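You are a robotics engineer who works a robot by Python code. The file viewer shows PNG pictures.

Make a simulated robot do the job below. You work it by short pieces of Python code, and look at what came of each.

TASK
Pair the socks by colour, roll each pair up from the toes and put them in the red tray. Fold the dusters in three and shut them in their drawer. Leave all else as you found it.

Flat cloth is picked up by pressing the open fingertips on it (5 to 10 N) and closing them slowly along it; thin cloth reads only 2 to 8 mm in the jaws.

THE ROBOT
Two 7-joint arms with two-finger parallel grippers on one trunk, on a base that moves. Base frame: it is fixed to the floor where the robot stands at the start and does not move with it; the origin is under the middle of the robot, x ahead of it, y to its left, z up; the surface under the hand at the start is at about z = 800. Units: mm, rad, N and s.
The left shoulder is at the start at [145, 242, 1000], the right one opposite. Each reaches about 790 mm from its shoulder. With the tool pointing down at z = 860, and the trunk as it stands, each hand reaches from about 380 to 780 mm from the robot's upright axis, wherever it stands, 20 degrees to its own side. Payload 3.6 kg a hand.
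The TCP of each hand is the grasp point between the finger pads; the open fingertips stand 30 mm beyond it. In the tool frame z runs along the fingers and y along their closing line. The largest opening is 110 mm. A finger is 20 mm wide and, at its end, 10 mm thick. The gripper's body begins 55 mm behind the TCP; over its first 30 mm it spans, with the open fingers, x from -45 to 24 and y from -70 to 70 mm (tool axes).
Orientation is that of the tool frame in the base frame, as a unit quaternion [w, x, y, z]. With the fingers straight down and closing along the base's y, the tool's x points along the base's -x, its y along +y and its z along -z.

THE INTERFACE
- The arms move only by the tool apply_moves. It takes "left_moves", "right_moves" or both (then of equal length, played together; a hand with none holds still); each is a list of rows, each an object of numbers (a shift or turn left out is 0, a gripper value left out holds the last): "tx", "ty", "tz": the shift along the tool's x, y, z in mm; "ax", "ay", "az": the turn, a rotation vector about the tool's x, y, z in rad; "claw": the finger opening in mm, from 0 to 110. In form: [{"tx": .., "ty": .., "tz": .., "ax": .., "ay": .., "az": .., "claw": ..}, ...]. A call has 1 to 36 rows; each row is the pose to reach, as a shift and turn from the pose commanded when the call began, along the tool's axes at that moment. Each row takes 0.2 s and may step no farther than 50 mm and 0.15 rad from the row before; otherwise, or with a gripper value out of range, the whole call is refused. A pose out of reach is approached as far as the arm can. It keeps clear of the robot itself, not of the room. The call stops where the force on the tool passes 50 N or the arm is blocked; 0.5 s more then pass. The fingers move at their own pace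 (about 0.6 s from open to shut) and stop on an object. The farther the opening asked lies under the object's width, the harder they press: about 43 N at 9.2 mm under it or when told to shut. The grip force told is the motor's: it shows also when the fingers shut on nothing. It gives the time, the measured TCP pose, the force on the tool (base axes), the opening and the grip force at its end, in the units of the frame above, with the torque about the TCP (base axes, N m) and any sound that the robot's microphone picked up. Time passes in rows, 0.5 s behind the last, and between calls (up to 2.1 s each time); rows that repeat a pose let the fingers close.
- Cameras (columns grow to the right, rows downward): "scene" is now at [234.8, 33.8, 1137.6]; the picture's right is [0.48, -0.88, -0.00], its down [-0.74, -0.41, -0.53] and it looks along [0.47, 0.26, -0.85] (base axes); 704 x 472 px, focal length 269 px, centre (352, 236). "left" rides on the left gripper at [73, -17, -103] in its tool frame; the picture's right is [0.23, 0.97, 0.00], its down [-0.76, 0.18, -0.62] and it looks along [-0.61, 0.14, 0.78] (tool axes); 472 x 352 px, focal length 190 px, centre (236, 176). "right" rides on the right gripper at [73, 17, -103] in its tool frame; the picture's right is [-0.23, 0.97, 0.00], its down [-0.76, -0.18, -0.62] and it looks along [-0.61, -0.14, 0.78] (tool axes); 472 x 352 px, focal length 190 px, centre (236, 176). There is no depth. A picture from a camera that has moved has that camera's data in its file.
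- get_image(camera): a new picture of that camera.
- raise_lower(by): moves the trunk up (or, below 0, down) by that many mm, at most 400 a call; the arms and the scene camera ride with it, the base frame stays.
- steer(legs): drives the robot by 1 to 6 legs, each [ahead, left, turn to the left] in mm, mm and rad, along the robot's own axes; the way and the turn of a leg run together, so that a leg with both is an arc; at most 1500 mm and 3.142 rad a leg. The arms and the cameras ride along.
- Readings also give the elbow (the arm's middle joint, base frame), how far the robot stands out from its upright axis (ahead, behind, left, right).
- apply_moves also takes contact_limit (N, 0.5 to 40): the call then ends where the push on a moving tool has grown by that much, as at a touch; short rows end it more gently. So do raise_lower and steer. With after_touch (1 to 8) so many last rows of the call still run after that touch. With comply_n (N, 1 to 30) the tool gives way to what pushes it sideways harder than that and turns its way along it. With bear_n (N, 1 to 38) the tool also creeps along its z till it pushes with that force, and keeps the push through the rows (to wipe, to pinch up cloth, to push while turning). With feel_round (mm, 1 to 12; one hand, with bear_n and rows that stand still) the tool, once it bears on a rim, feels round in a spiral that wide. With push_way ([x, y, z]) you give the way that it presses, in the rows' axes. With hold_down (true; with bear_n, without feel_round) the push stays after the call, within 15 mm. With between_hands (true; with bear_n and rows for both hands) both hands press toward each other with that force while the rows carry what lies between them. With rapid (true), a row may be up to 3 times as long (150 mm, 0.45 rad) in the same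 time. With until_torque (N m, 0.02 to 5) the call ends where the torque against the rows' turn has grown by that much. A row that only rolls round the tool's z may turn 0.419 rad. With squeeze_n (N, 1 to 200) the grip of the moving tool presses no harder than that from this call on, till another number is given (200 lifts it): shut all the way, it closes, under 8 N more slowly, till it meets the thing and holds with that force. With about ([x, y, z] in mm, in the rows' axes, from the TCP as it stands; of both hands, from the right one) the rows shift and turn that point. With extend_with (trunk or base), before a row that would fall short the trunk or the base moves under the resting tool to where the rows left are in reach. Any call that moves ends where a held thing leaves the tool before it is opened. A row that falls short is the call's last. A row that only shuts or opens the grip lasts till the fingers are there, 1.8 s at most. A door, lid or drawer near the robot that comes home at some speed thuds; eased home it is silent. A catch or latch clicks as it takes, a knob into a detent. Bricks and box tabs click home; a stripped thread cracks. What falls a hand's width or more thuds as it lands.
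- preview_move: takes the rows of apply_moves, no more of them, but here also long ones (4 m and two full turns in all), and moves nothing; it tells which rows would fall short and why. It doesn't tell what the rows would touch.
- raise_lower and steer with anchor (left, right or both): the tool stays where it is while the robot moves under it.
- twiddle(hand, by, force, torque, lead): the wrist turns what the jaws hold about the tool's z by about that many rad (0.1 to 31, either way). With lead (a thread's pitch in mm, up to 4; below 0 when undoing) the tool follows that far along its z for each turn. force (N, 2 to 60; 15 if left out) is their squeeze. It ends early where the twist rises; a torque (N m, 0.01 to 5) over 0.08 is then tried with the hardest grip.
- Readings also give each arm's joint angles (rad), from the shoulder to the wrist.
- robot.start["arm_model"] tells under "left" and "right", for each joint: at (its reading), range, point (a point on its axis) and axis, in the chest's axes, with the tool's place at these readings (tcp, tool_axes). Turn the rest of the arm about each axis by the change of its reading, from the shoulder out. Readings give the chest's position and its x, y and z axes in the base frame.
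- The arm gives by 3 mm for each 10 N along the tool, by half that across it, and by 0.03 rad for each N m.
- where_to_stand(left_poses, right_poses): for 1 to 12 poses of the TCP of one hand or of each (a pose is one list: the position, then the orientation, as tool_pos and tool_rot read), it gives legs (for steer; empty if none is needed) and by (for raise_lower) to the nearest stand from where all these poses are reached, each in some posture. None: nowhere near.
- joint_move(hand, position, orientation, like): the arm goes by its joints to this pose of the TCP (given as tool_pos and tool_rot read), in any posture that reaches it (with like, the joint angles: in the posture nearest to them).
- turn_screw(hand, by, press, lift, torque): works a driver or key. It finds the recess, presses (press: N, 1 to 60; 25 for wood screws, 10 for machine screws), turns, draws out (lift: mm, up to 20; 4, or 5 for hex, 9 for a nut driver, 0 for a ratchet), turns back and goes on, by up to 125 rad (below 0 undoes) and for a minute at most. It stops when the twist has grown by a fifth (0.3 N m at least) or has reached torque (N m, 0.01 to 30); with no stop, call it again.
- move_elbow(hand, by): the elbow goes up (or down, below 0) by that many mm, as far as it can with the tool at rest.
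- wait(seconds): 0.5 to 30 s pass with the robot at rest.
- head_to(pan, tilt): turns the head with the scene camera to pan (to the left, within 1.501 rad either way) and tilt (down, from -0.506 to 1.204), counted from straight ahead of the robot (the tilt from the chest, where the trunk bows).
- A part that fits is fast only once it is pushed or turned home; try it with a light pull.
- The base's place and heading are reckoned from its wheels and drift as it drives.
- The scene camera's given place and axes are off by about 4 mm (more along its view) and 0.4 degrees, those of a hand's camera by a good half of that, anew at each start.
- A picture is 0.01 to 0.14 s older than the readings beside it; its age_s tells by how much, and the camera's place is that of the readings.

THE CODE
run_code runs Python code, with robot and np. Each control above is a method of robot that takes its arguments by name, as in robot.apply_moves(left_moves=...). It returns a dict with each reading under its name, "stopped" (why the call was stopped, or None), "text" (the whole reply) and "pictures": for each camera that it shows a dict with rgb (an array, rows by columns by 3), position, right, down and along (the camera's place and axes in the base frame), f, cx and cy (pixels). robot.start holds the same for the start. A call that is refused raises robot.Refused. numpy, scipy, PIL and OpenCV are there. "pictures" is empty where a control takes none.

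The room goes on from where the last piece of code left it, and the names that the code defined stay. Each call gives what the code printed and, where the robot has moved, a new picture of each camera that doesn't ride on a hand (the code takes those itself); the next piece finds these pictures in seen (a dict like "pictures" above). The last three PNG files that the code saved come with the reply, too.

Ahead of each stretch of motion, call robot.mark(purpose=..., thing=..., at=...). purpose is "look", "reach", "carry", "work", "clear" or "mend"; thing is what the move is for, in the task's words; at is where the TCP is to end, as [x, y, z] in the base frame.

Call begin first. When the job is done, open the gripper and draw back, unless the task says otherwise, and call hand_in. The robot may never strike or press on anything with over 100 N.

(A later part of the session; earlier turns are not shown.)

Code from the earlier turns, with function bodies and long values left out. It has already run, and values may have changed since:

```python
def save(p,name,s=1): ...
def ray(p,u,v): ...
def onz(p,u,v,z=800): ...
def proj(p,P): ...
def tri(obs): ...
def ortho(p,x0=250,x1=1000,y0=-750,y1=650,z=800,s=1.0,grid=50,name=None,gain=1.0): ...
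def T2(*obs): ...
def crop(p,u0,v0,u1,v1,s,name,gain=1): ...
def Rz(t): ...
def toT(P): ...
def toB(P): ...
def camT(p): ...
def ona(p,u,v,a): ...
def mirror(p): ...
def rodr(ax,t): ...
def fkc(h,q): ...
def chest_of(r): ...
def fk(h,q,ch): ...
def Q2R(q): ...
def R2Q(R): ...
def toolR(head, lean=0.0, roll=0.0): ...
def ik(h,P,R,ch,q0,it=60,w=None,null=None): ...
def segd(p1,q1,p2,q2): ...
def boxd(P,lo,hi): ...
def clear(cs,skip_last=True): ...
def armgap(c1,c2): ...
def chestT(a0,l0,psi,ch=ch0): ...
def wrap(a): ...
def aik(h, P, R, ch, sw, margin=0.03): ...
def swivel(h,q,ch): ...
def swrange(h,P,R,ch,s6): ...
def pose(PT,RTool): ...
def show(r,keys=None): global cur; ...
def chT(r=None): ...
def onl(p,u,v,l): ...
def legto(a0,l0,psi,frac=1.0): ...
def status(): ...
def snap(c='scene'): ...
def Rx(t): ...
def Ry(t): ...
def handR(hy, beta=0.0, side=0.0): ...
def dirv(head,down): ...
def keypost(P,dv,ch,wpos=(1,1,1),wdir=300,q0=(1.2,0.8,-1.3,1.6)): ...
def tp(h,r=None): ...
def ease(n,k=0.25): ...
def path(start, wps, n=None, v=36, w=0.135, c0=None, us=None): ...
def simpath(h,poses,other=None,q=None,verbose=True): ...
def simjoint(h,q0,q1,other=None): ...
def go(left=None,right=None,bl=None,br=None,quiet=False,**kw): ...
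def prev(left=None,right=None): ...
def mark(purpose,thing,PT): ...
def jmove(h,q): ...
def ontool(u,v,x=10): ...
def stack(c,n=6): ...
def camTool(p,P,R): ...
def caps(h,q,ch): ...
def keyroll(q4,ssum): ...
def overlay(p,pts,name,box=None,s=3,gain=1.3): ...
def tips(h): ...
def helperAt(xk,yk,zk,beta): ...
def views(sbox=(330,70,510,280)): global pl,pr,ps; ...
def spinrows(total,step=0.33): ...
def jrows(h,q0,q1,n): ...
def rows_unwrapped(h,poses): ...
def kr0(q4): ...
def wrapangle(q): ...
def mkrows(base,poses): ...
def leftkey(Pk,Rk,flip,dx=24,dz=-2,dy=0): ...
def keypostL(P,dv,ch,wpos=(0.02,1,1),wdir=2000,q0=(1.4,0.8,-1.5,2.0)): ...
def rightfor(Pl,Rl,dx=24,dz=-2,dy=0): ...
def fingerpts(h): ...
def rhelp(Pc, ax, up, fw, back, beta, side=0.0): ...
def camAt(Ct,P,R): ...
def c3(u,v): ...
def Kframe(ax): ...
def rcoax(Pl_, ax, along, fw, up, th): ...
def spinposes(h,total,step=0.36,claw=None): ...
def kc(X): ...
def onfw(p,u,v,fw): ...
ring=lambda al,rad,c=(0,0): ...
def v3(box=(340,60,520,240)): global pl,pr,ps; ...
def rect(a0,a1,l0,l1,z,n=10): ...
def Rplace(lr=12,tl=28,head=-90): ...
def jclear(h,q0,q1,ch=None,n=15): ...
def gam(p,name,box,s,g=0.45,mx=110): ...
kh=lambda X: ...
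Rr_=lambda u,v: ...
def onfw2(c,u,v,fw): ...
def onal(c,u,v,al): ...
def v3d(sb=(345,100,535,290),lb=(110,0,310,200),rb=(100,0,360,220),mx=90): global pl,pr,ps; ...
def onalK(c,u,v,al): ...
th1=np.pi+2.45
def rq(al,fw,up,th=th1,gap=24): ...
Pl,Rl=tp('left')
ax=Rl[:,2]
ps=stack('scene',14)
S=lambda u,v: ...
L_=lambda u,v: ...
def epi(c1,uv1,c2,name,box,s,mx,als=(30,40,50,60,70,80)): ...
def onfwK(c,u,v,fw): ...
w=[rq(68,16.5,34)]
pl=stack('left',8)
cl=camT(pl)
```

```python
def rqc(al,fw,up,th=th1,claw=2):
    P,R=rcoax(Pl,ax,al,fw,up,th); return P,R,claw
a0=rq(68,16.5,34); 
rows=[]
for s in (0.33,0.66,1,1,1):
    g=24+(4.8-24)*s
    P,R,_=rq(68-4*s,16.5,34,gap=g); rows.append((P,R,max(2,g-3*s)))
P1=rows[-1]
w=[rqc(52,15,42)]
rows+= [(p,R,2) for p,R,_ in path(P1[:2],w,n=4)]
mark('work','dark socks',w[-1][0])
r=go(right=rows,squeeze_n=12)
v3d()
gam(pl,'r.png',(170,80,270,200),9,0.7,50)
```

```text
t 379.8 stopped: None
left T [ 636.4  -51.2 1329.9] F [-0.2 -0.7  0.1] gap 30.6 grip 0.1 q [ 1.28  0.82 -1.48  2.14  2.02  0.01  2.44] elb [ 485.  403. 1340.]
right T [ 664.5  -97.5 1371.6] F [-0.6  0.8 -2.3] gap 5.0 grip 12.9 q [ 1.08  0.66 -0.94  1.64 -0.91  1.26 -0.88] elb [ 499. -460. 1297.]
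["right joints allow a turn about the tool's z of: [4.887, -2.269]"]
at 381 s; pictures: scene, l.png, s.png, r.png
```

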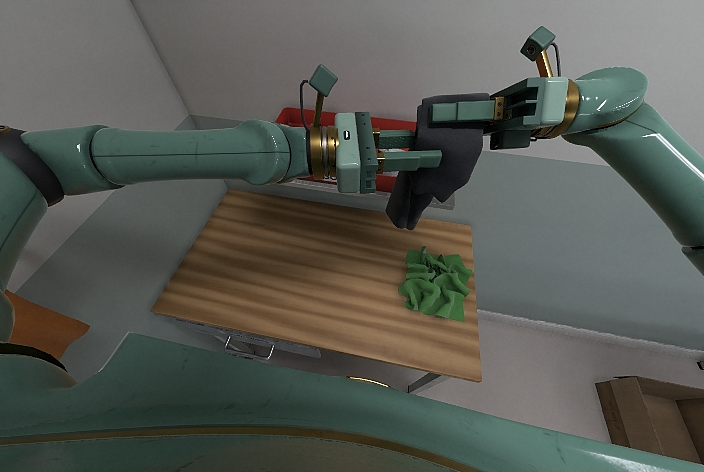

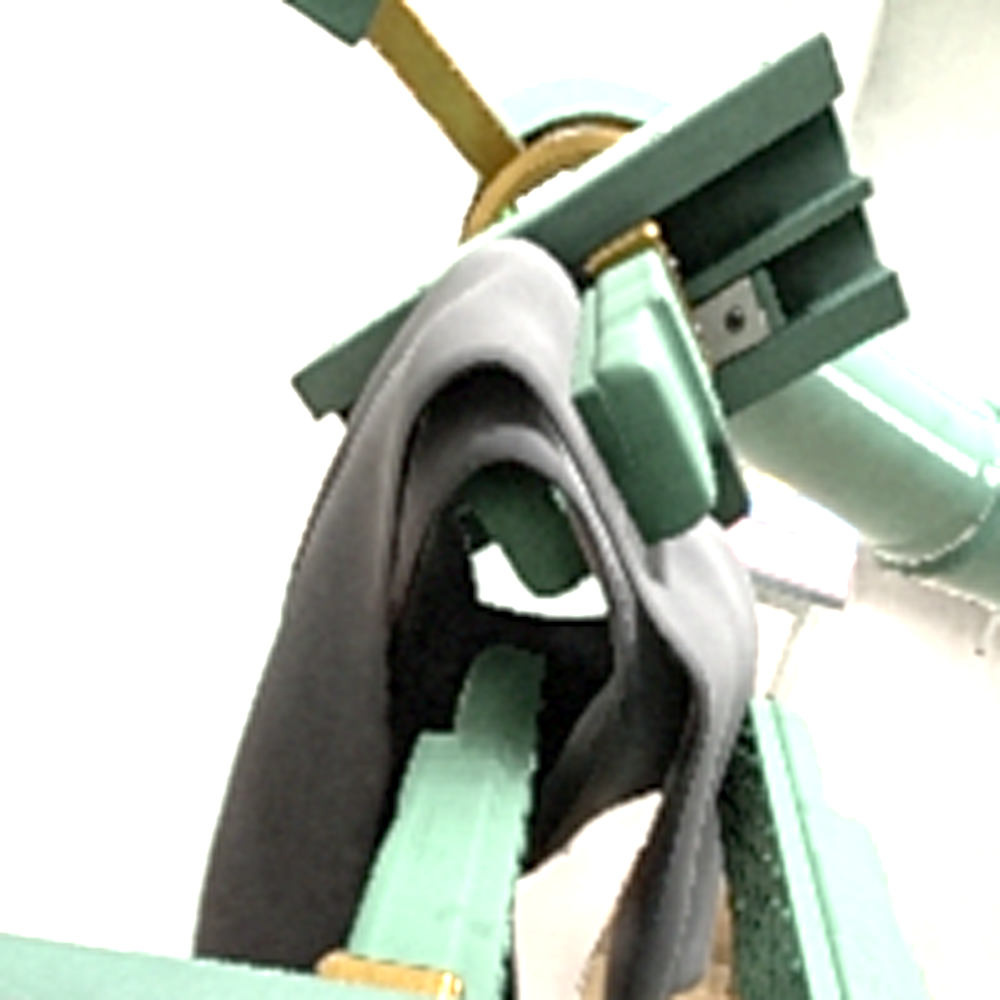

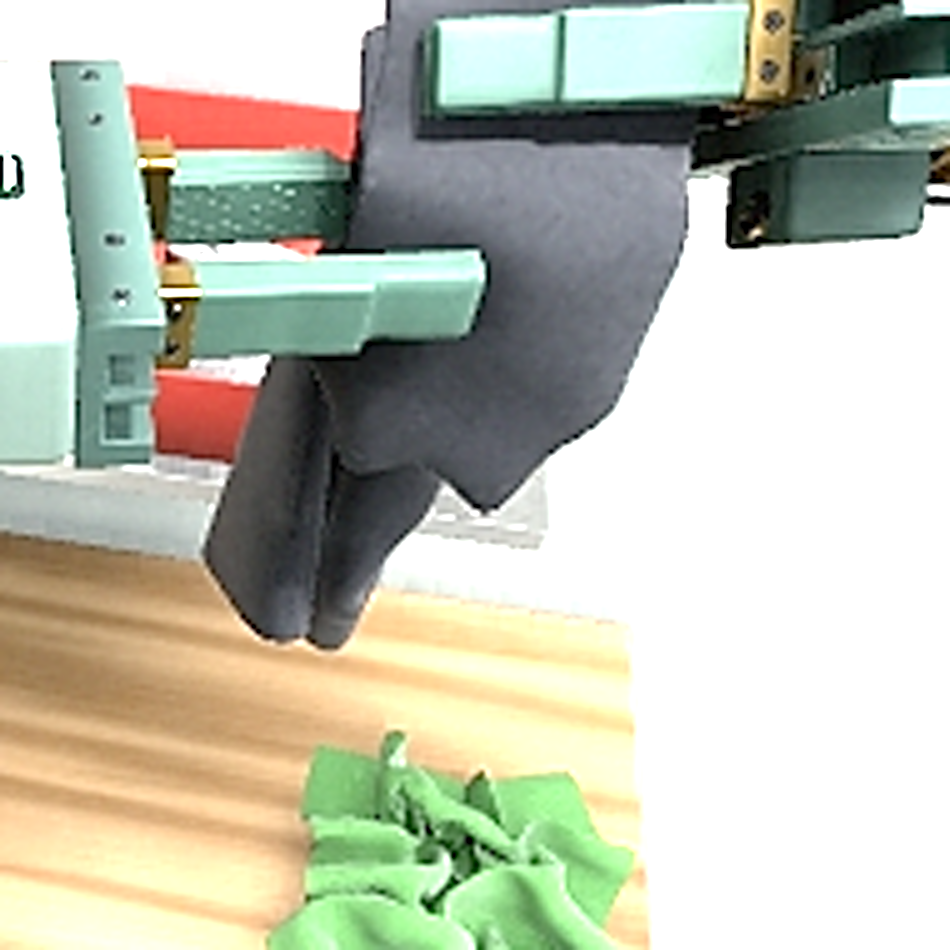

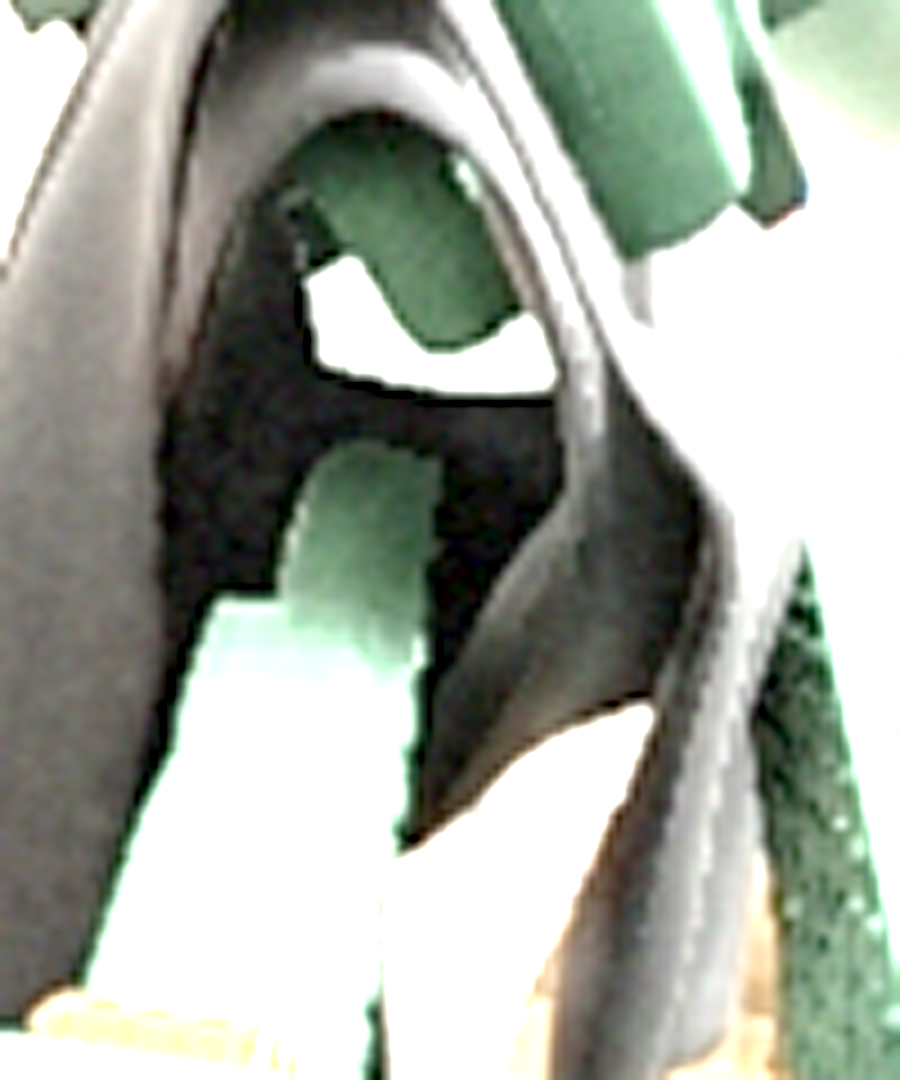

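```python
w=[rqc(48,17,60,th1-0.25)]
mark('work','dark socks',w[-1][0])
r=go(right=path(tp('right'),w,n=5))
v3d()
gam(pl,'r.png',(165,70,275,200),8,0.7,50)
```

```text
t 382.1 stopped: None
left T [ 636.1  -51.2 1331.1] F [-1.4 -0.1  3.1] gap 30.4 grip 0.1 q [ 1.28  0.82 -1.48  2.14  2.02  0.01  2.44] elb [ 485.  403. 1339.]
right T [ 665.3  -94.3 1389. ] F [ 0.4  0.1 -5.2] gap 5.1 grip 13.3 q [ 1.14  0.67 -0.98  1.65 -0.87  1.22 -0.6 ] elb [ 504. -462. 1311.]
["right joints allow a turn about the tool's z of: [4.712, -2.443]"]
at 383 s; pictures: scene, l.png, s.png, r.png
```

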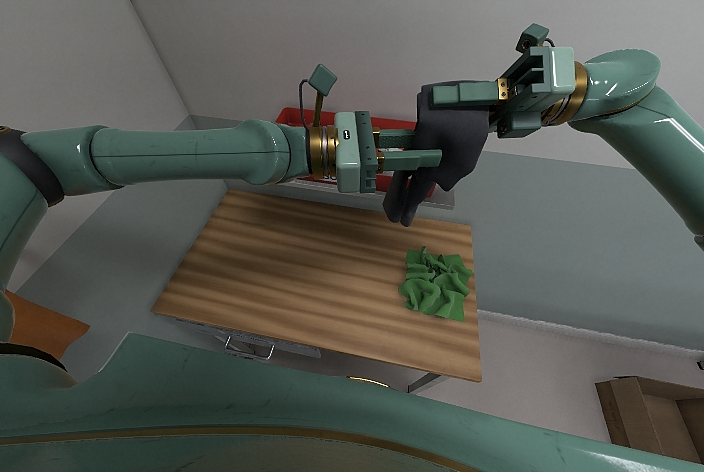

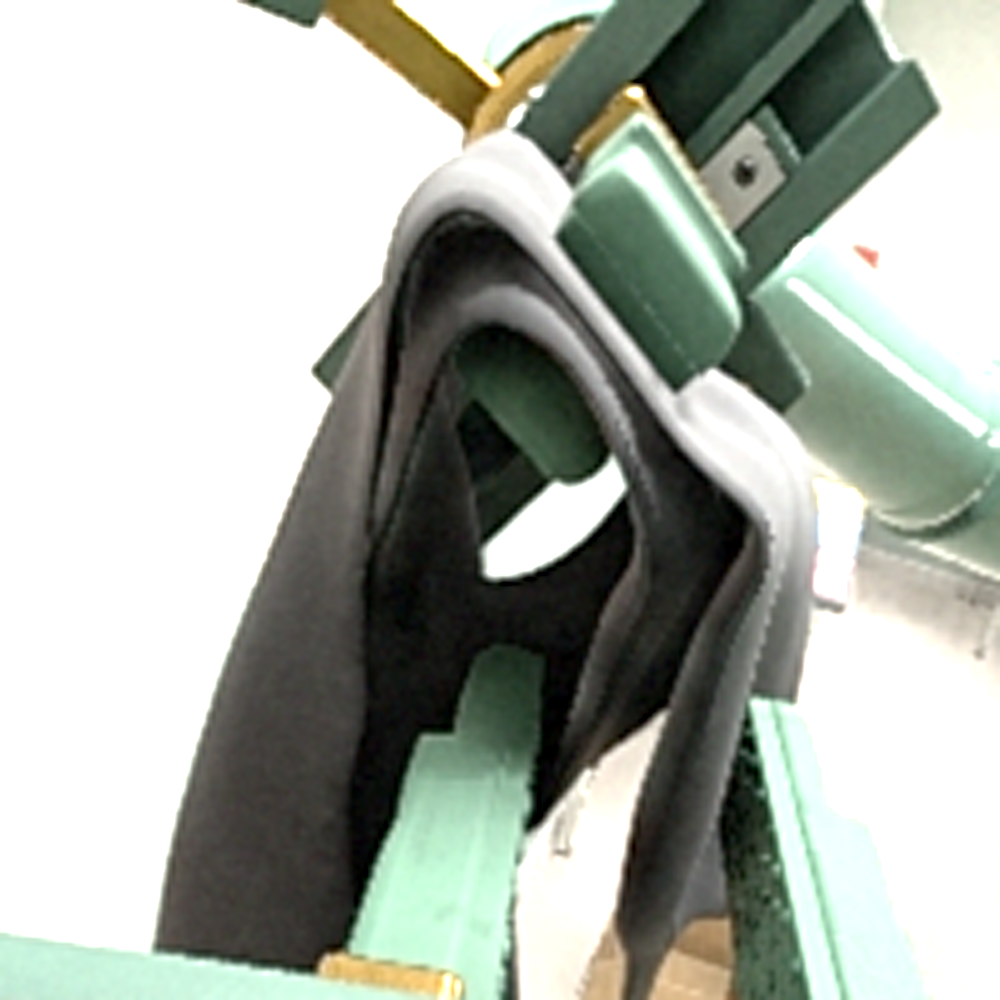

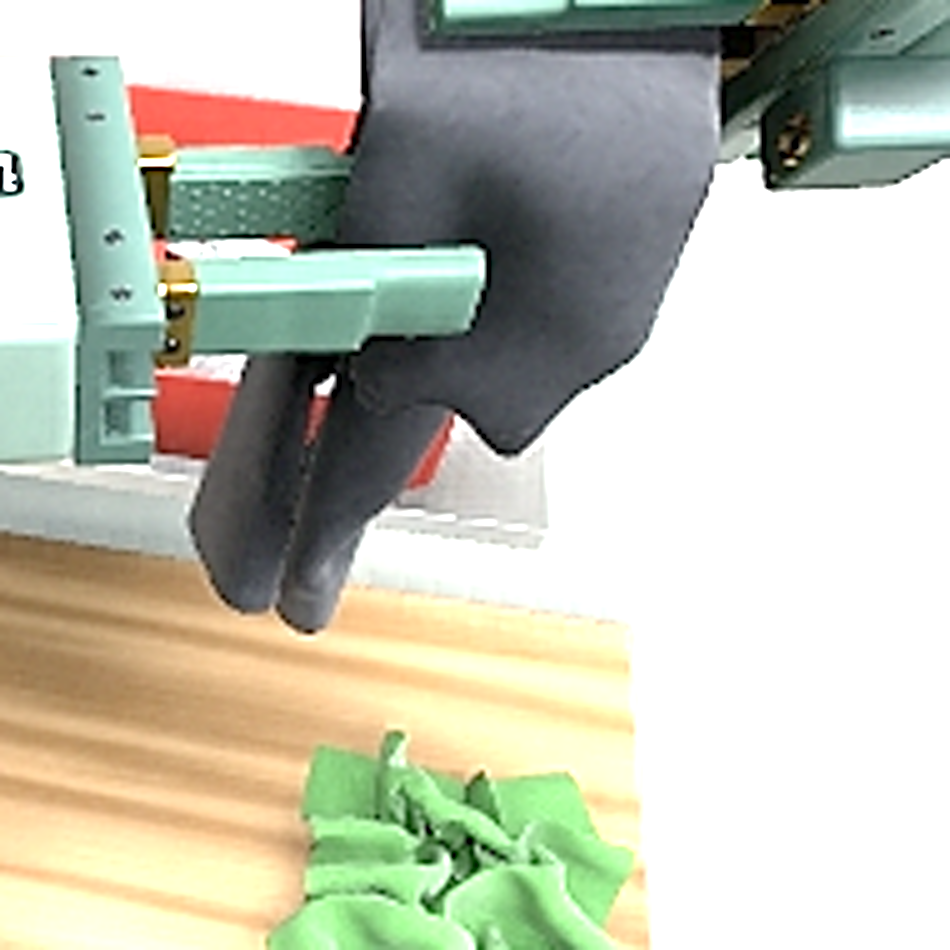

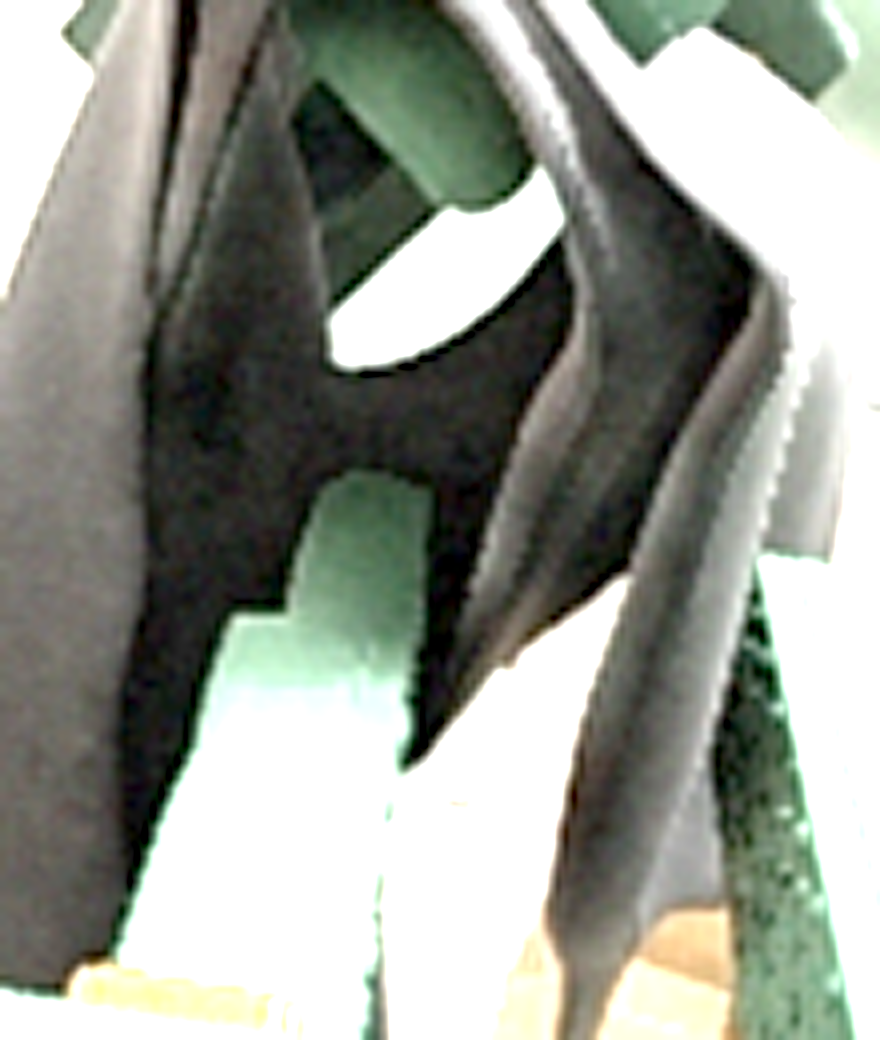

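```python
th2=th1-0.25
rows=[]
for g,up in ((9,60),(14,60),(16,60),(16,62),(16,65),(16,67)):
    P,R,_=rq(48,17,up,th2,gap=g); rows.append((P,R,16))
mark('mend','dark socks',rows[-1][0])
r=go(right=rows)
v3d()
gam(pl,'r.png',(165,70,275,200),8,0.7,50)
```

```text
t 384.2 stopped: None
left T [ 636.6  -51.3 1329.8] F [-0.1 -0.8  0.2] gap 30.6 grip 0.1 q [ 1.28  0.82 -1.48  2.14  2.02  0.01  2.44] elb [ 485.  403. 1340.]
right T [ 661.9  -93.  1402.7] F [-0.6  1.  -2.3] gap 16.2 grip 0.3 q [ 1.16  0.67 -0.96  1.66 -0.86  1.21 -0.56] elb [ 505. -462. 1315.]
["right joints allow a turn about the tool's z of: [4.712, -2.618]"]
at 385 s; pictures: scene, l.png, s.png, r.png
```

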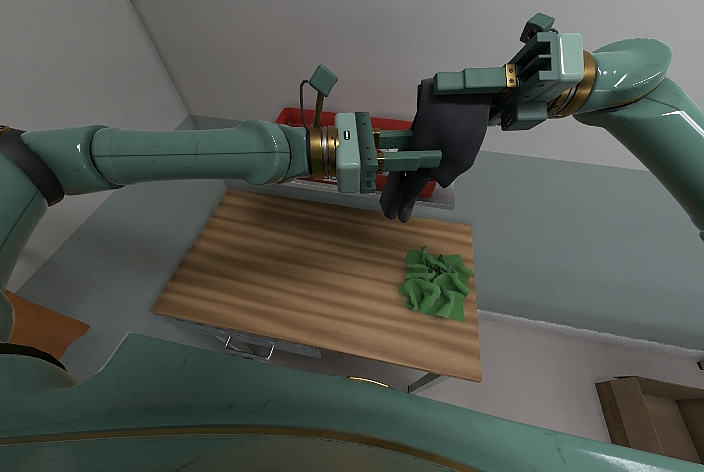

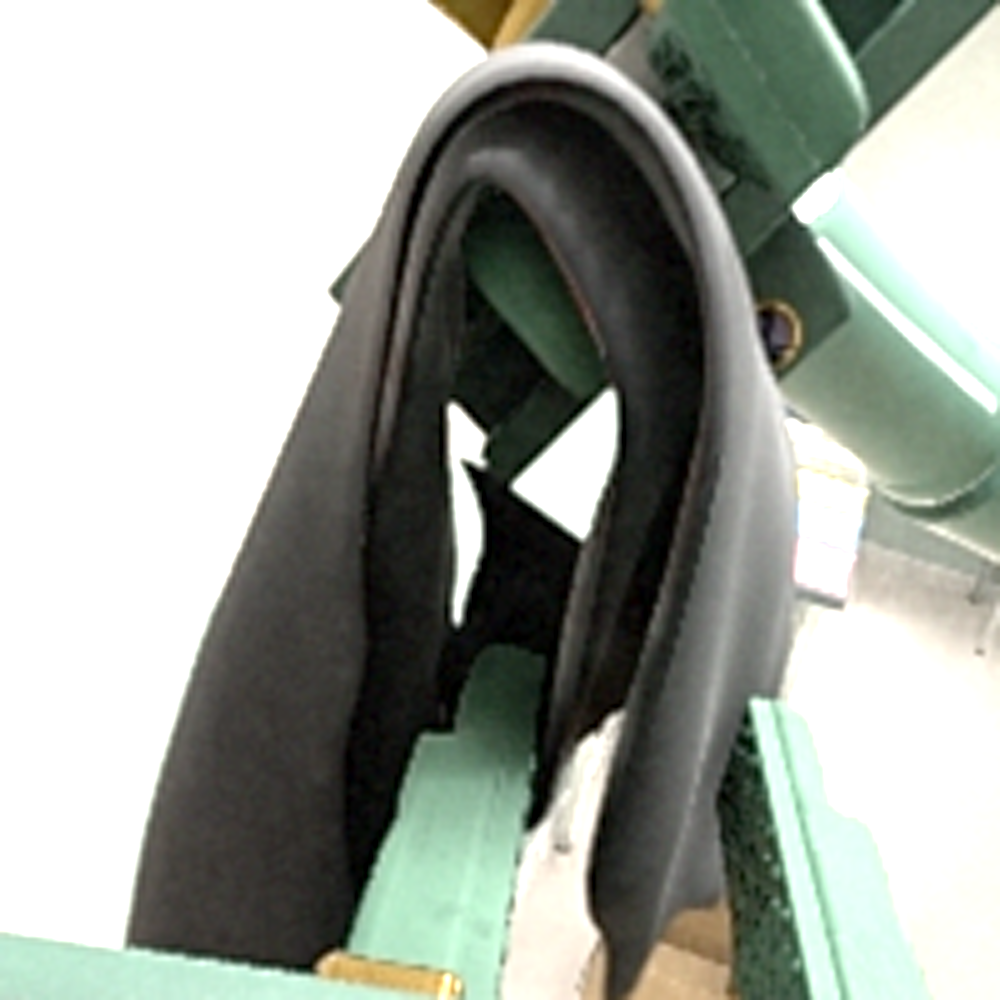

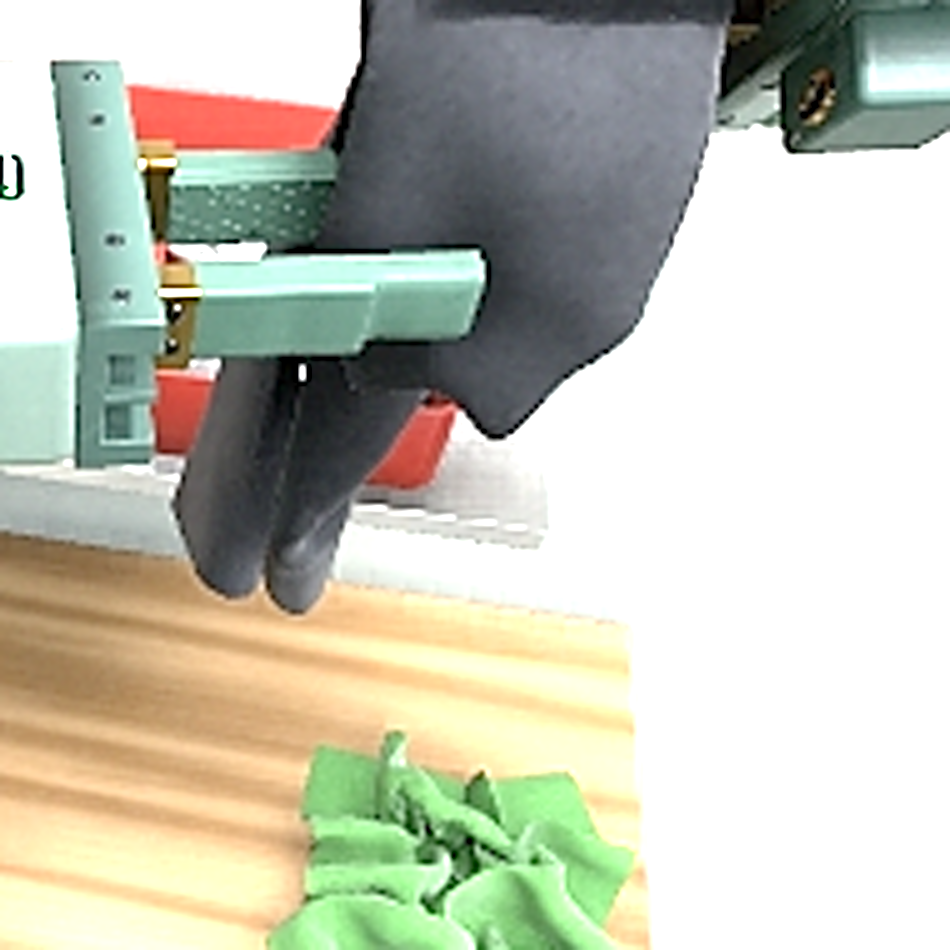

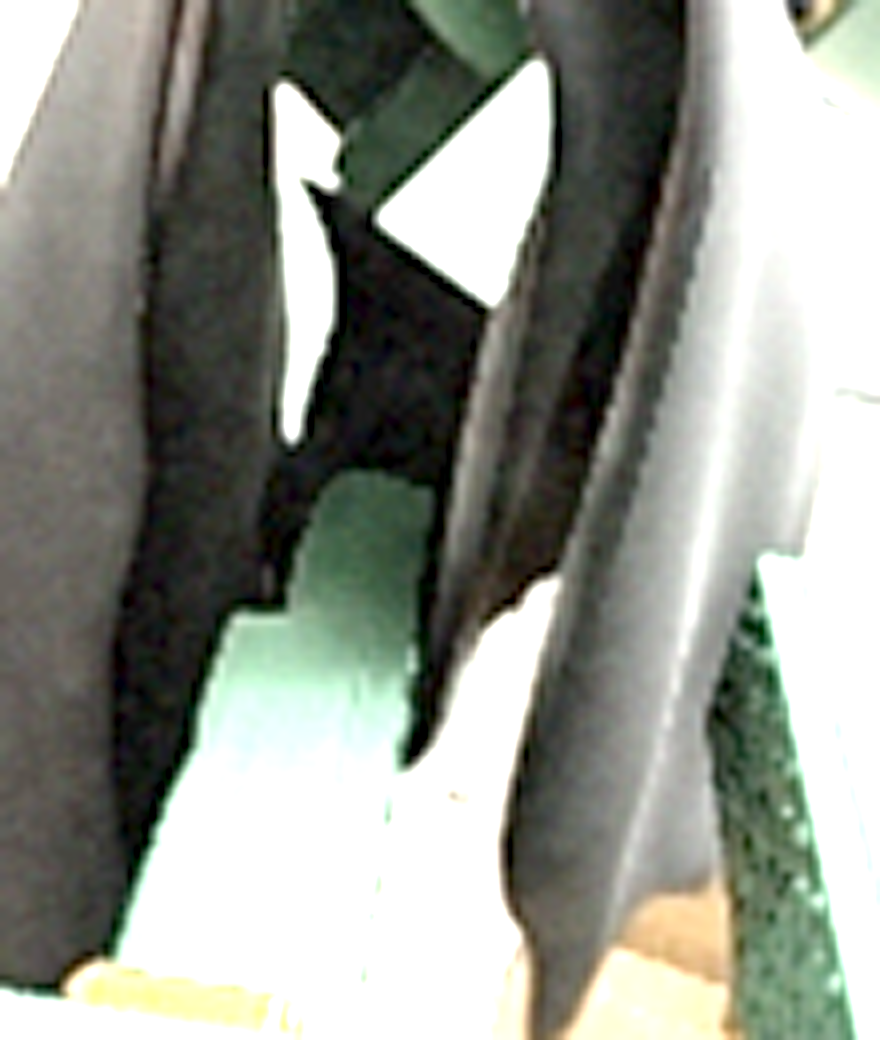

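```python
cs=camT(ps); cl=camT(pl)
for (u,v) in [(345,365),(375,388),(435,390),(495,437),(560,375),(640,320),(330,215),(360,100)]:
    print((u,v),[onfwK(cs,345+u/5,100+v/5,f) for f in (-10,0,8)])
gam(pl,'l.png',(140,60,300,260),5,0.7,70)
for (u,v) in [(470,465),(610,1000),(590,880),(690,905),(535,825),(625,710)]:
    print((u,v),[onalK(cl,110+u/5,v/5,a) for a in (-10,10,30,50)])
```

```text
(345, 365) [array([  4.3, -10. , -29.5]), array([  8. ,   0. , -38.4]), array([ 10.9,   8. , -45.6])]
(375, 388) [array([ 14.6, -10. , -38.5]), array([ 18.7,   0. , -47.7]), array([ 21.9,   8. , -55.1])]
(435, 390) [array([ 32.3, -10. , -40.2]), array([ 37. ,   0. , -49.5]), array([ 40.7,   8. , -56.9])]
(495, 437) [array([ 55.3, -10. , -59.9]), array([ 60.8,  -0. , -69.9]), array([ 65.1,   8. , -77.9])]
(560, 375) [array([ 67.4, -10. , -36.4]), array([ 73.3,   0. , -45.6]), array([ 78. ,   8. , -52.9])]
(640, 320) [array([ 83.5, -10. , -17.6]), array([ 90. ,   0. , -26.1]), array([ 95.1,   8. , -32.9])]
(330, 215) [array([ -8.8, -10. ,  19.4]), array([-5.6,  0. , 12.2]), array([-3.1,  8. ,  6.5])]
(360, 100) [array([ -7.4, -10. ,  50. ]), array([-4.2, -0. , 43.9]), array([-1.6,  8. , 39. ])]
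(470, 465) [array([-10. ,  26.2,  45.9]), array([10. , 28.1, 40. ]), array([30., 30., 34.]), array([50. , 31.9, 28.1])]
(610, 1000) [array([-10. ,  -1.7, -20. ]), array([ 10. ,  -5.8, -40.1]), array([ 30. ,  -9.9, -60.2]), array([ 50. , -14. , -80.3])]
(590, 880) [array([-10. ,   5.4,   0.3]), array([ 10. ,   2.8, -15.5]), array([ 30. ,   0.2, -31.2]), array([ 50. ,  -2.4, -47. ])]
(690, 905) [array([-10. ,  -7.9,  -0.8]), array([ 10. , -13.3, -16.8]), array([ 30. , -18.8, -32.8]), array([ 50. , -24.2, -48.7])]
(535, 825) [array([-10. ,  13.5,   7. ]), array([10. , 12.6, -7.3]), array([ 30. ,  11.7, -21.6]), array([ 50. ,  10.9, -35.9])]
(625, 710) [array([-10. ,   6.5,  24.4]), array([10. ,  4.1, 13.9]), array([30. ,  1.8,  3.3]), array([50. , -0.6, -7.3])]
at 385 s; pictures: l.png
```

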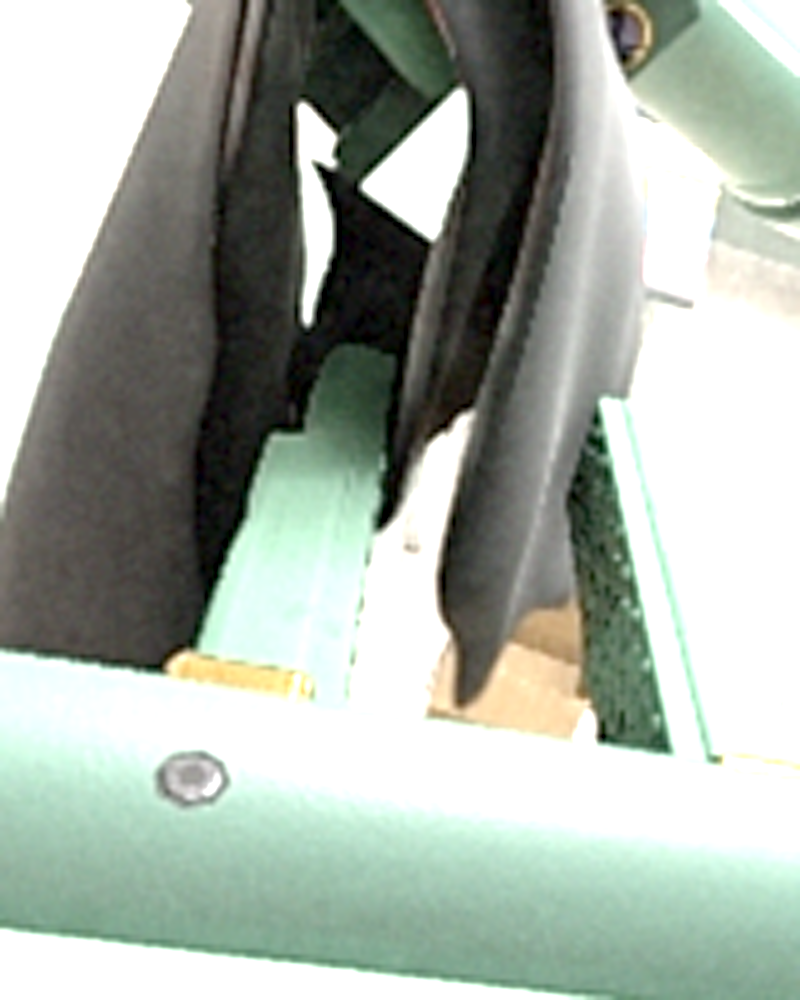

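```python
rows=[]
for g,al in ((10,47),(4.8,45),(4.8,42),(4.8,38)):
    P,R,_=rq(al,17,67,th2,gap=g); rows.append((P,R,2))
w=[rqc(33,17,74,th2-0.1),rqc(32,17,86,th2-0.25)]
rows+=[(p,R,2) for p,R,_ in path(rows[-1][:2],w,n=5)]
mark('work','dark socks',rows[-1][0])
L=[(Pl,Rl,c) for c in (30,30,30,30,30,27,24,20,20)]
r=go(left=L,right=rows,squeeze_n=12)
v3d(sb=(345,70,535,260))
gam(pl,'r.png',(140,20,300,220),5,0.7,70)
```

```text
t 387.0 stopped: None
left T [ 636.4  -51.5 1329.9] F [-0.6 -0.4 -0.1] gap 21.4 grip 0.0 q [ 1.28  0.82 -1.49  2.14  2.02  0.01  2.44] elb [ 485.  403. 1340.]
right T [ 661.7  -78.4 1414.7] F [-0.5  0.8 -2.1] gap 4.5 grip 15.3 q [ 1.22  0.64 -1.01  1.65 -0.82  1.17 -0.3 ] elb [ 514. -455. 1327.]
["left joints allow a turn about the tool's z of: [6.283, -1.396]", "right joints allow a turn about the tool's z of: [4.363, -2.793]"]
at 388 s; pictures: scene, l.png, s.png, r.png
```

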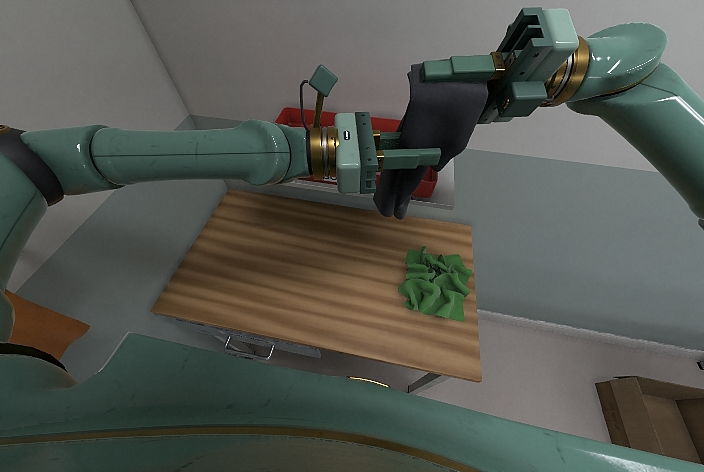

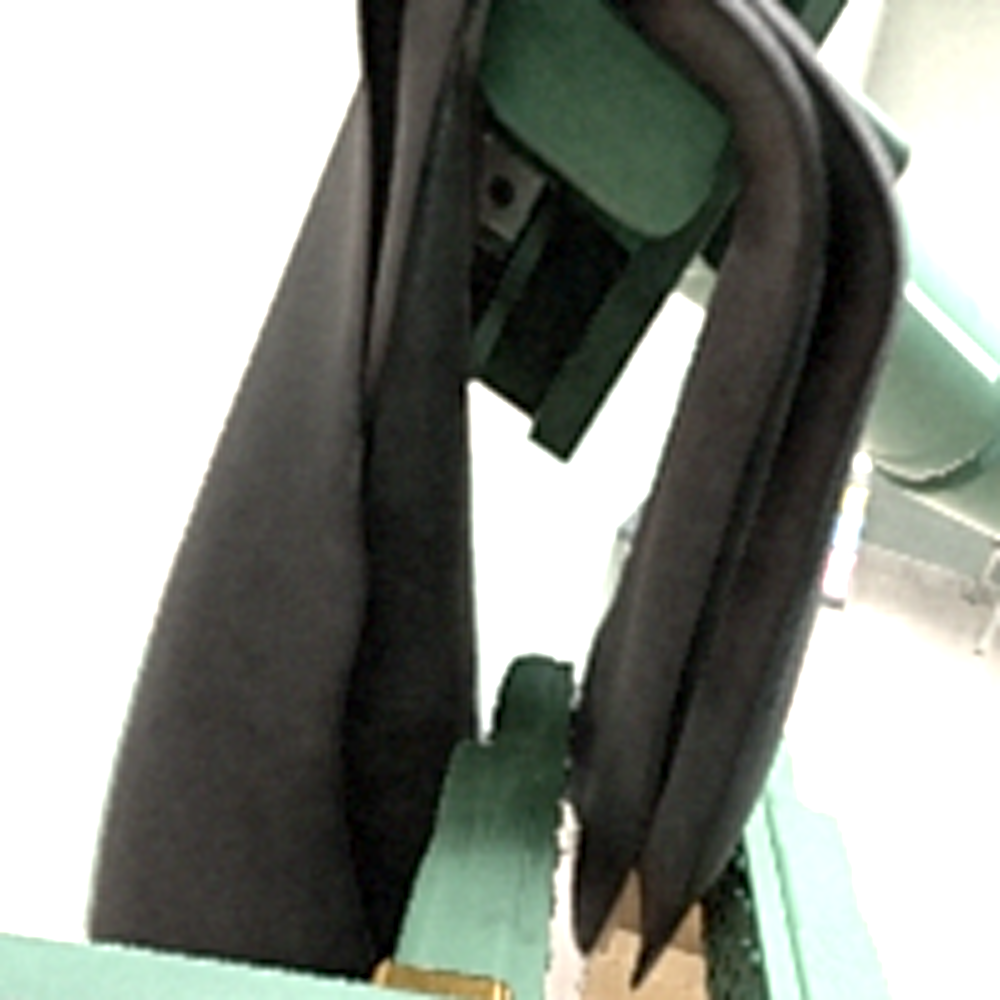

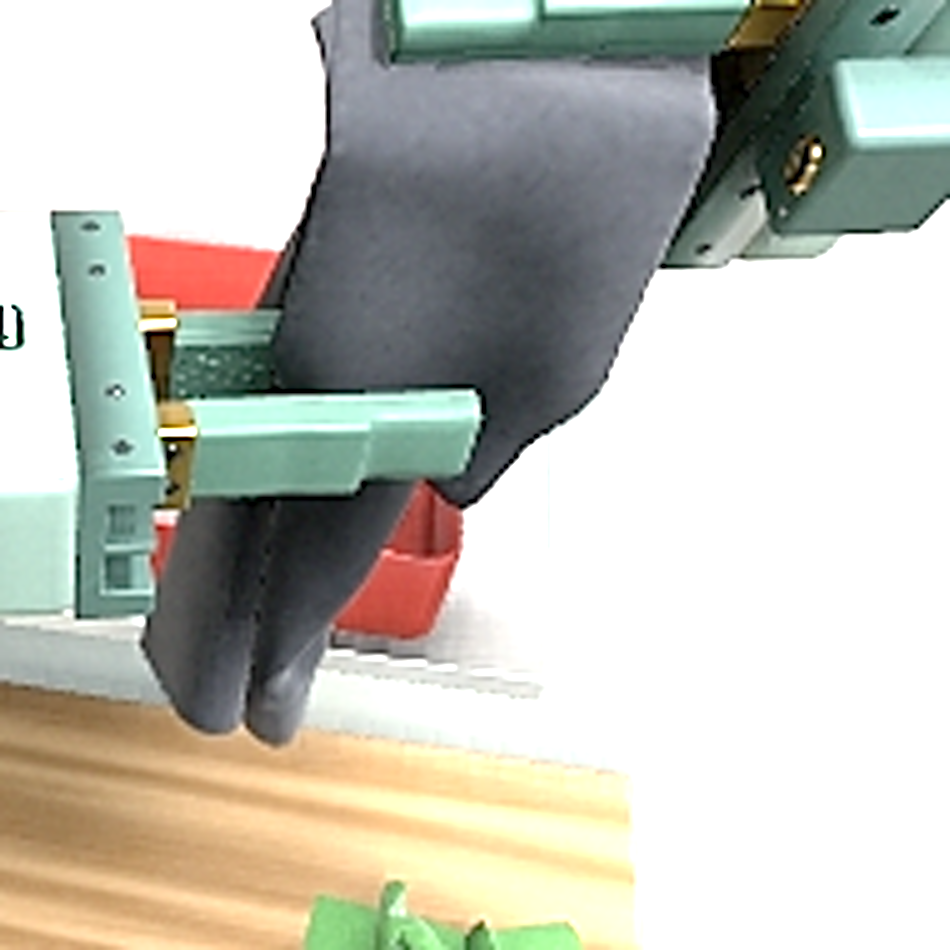

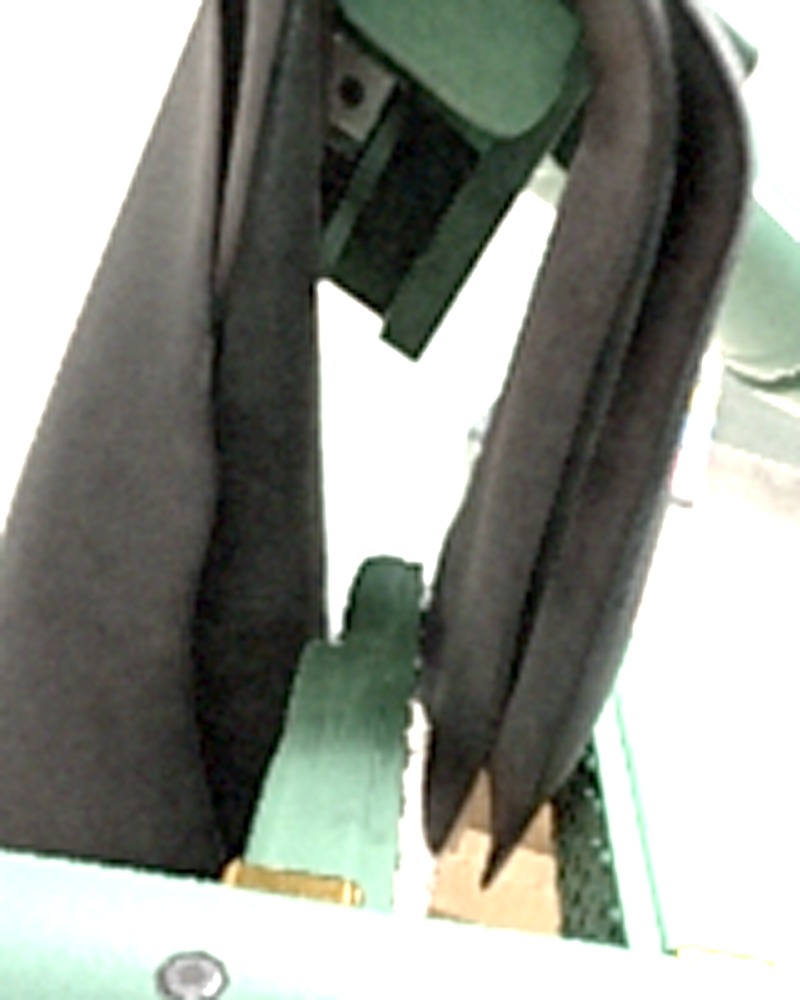

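```python
cl=camT(pl)
for (u,v) in [(640,985),(590,955),(635,872),(690,905)]:
    print((u,v),[onalK(cl,110+u/5,v/5,a) for a in (-15,-5,10,25)])
mark('reach','dark socks',Pl)
r=go(left=[(Pl,Rl,2)]*4,squeeze_n=12)
v3d(sb=(345,70,535,260))
```

```text
(640, 985) [array([-15. ,  -4.1, -11.4]), array([ -5. ,  -6.5, -21.1]), array([ 10. , -10.1, -35.5]), array([ 25. , -13.8, -50. ])]
(590, 955) [array([-15. ,   3.3,  -7.7]), array([ -5. ,   1.7, -16.9]), array([ 10. ,  -0.6, -30.8]), array([ 25. ,  -3. , -44.6])]
(635, 872) [array([-15. ,   0.9,   6.5]), array([-5. , -1. , -1.1]), array([ 10. ,  -3.8, -12.5]), array([ 25. ,  -6.5, -23.9])]
(690, 905) [array([-15. ,  -6.8,   3.1]), array([-5. , -9.5, -4.9]), array([ 10. , -13.6, -16.8]), array([ 25. , -17.7, -28.8])]
t 389.7 stopped: None
left T [ 636.   -51.8 1329.9] F [-0.3 -0.5  0.3] gap 4.5 grip 10.8 q [ 1.29  0.82 -1.5   2.14  2.02  0.02  2.44] elb [ 486.  402. 1341.]
right T [ 661.5  -78.5 1415.1] F [-0.6  0.8 -2.3] gap 4.5 grip 15.3 q [ 1.22  0.64 -1.01  1.65 -0.82  1.17 -0.3 ] elb [ 514. -455. 1327.]
["left joints allow a turn about the tool's z of: [6.283, -1.396]"]
at 391 s; pictures: scene, l.png, r.png, s.png
```

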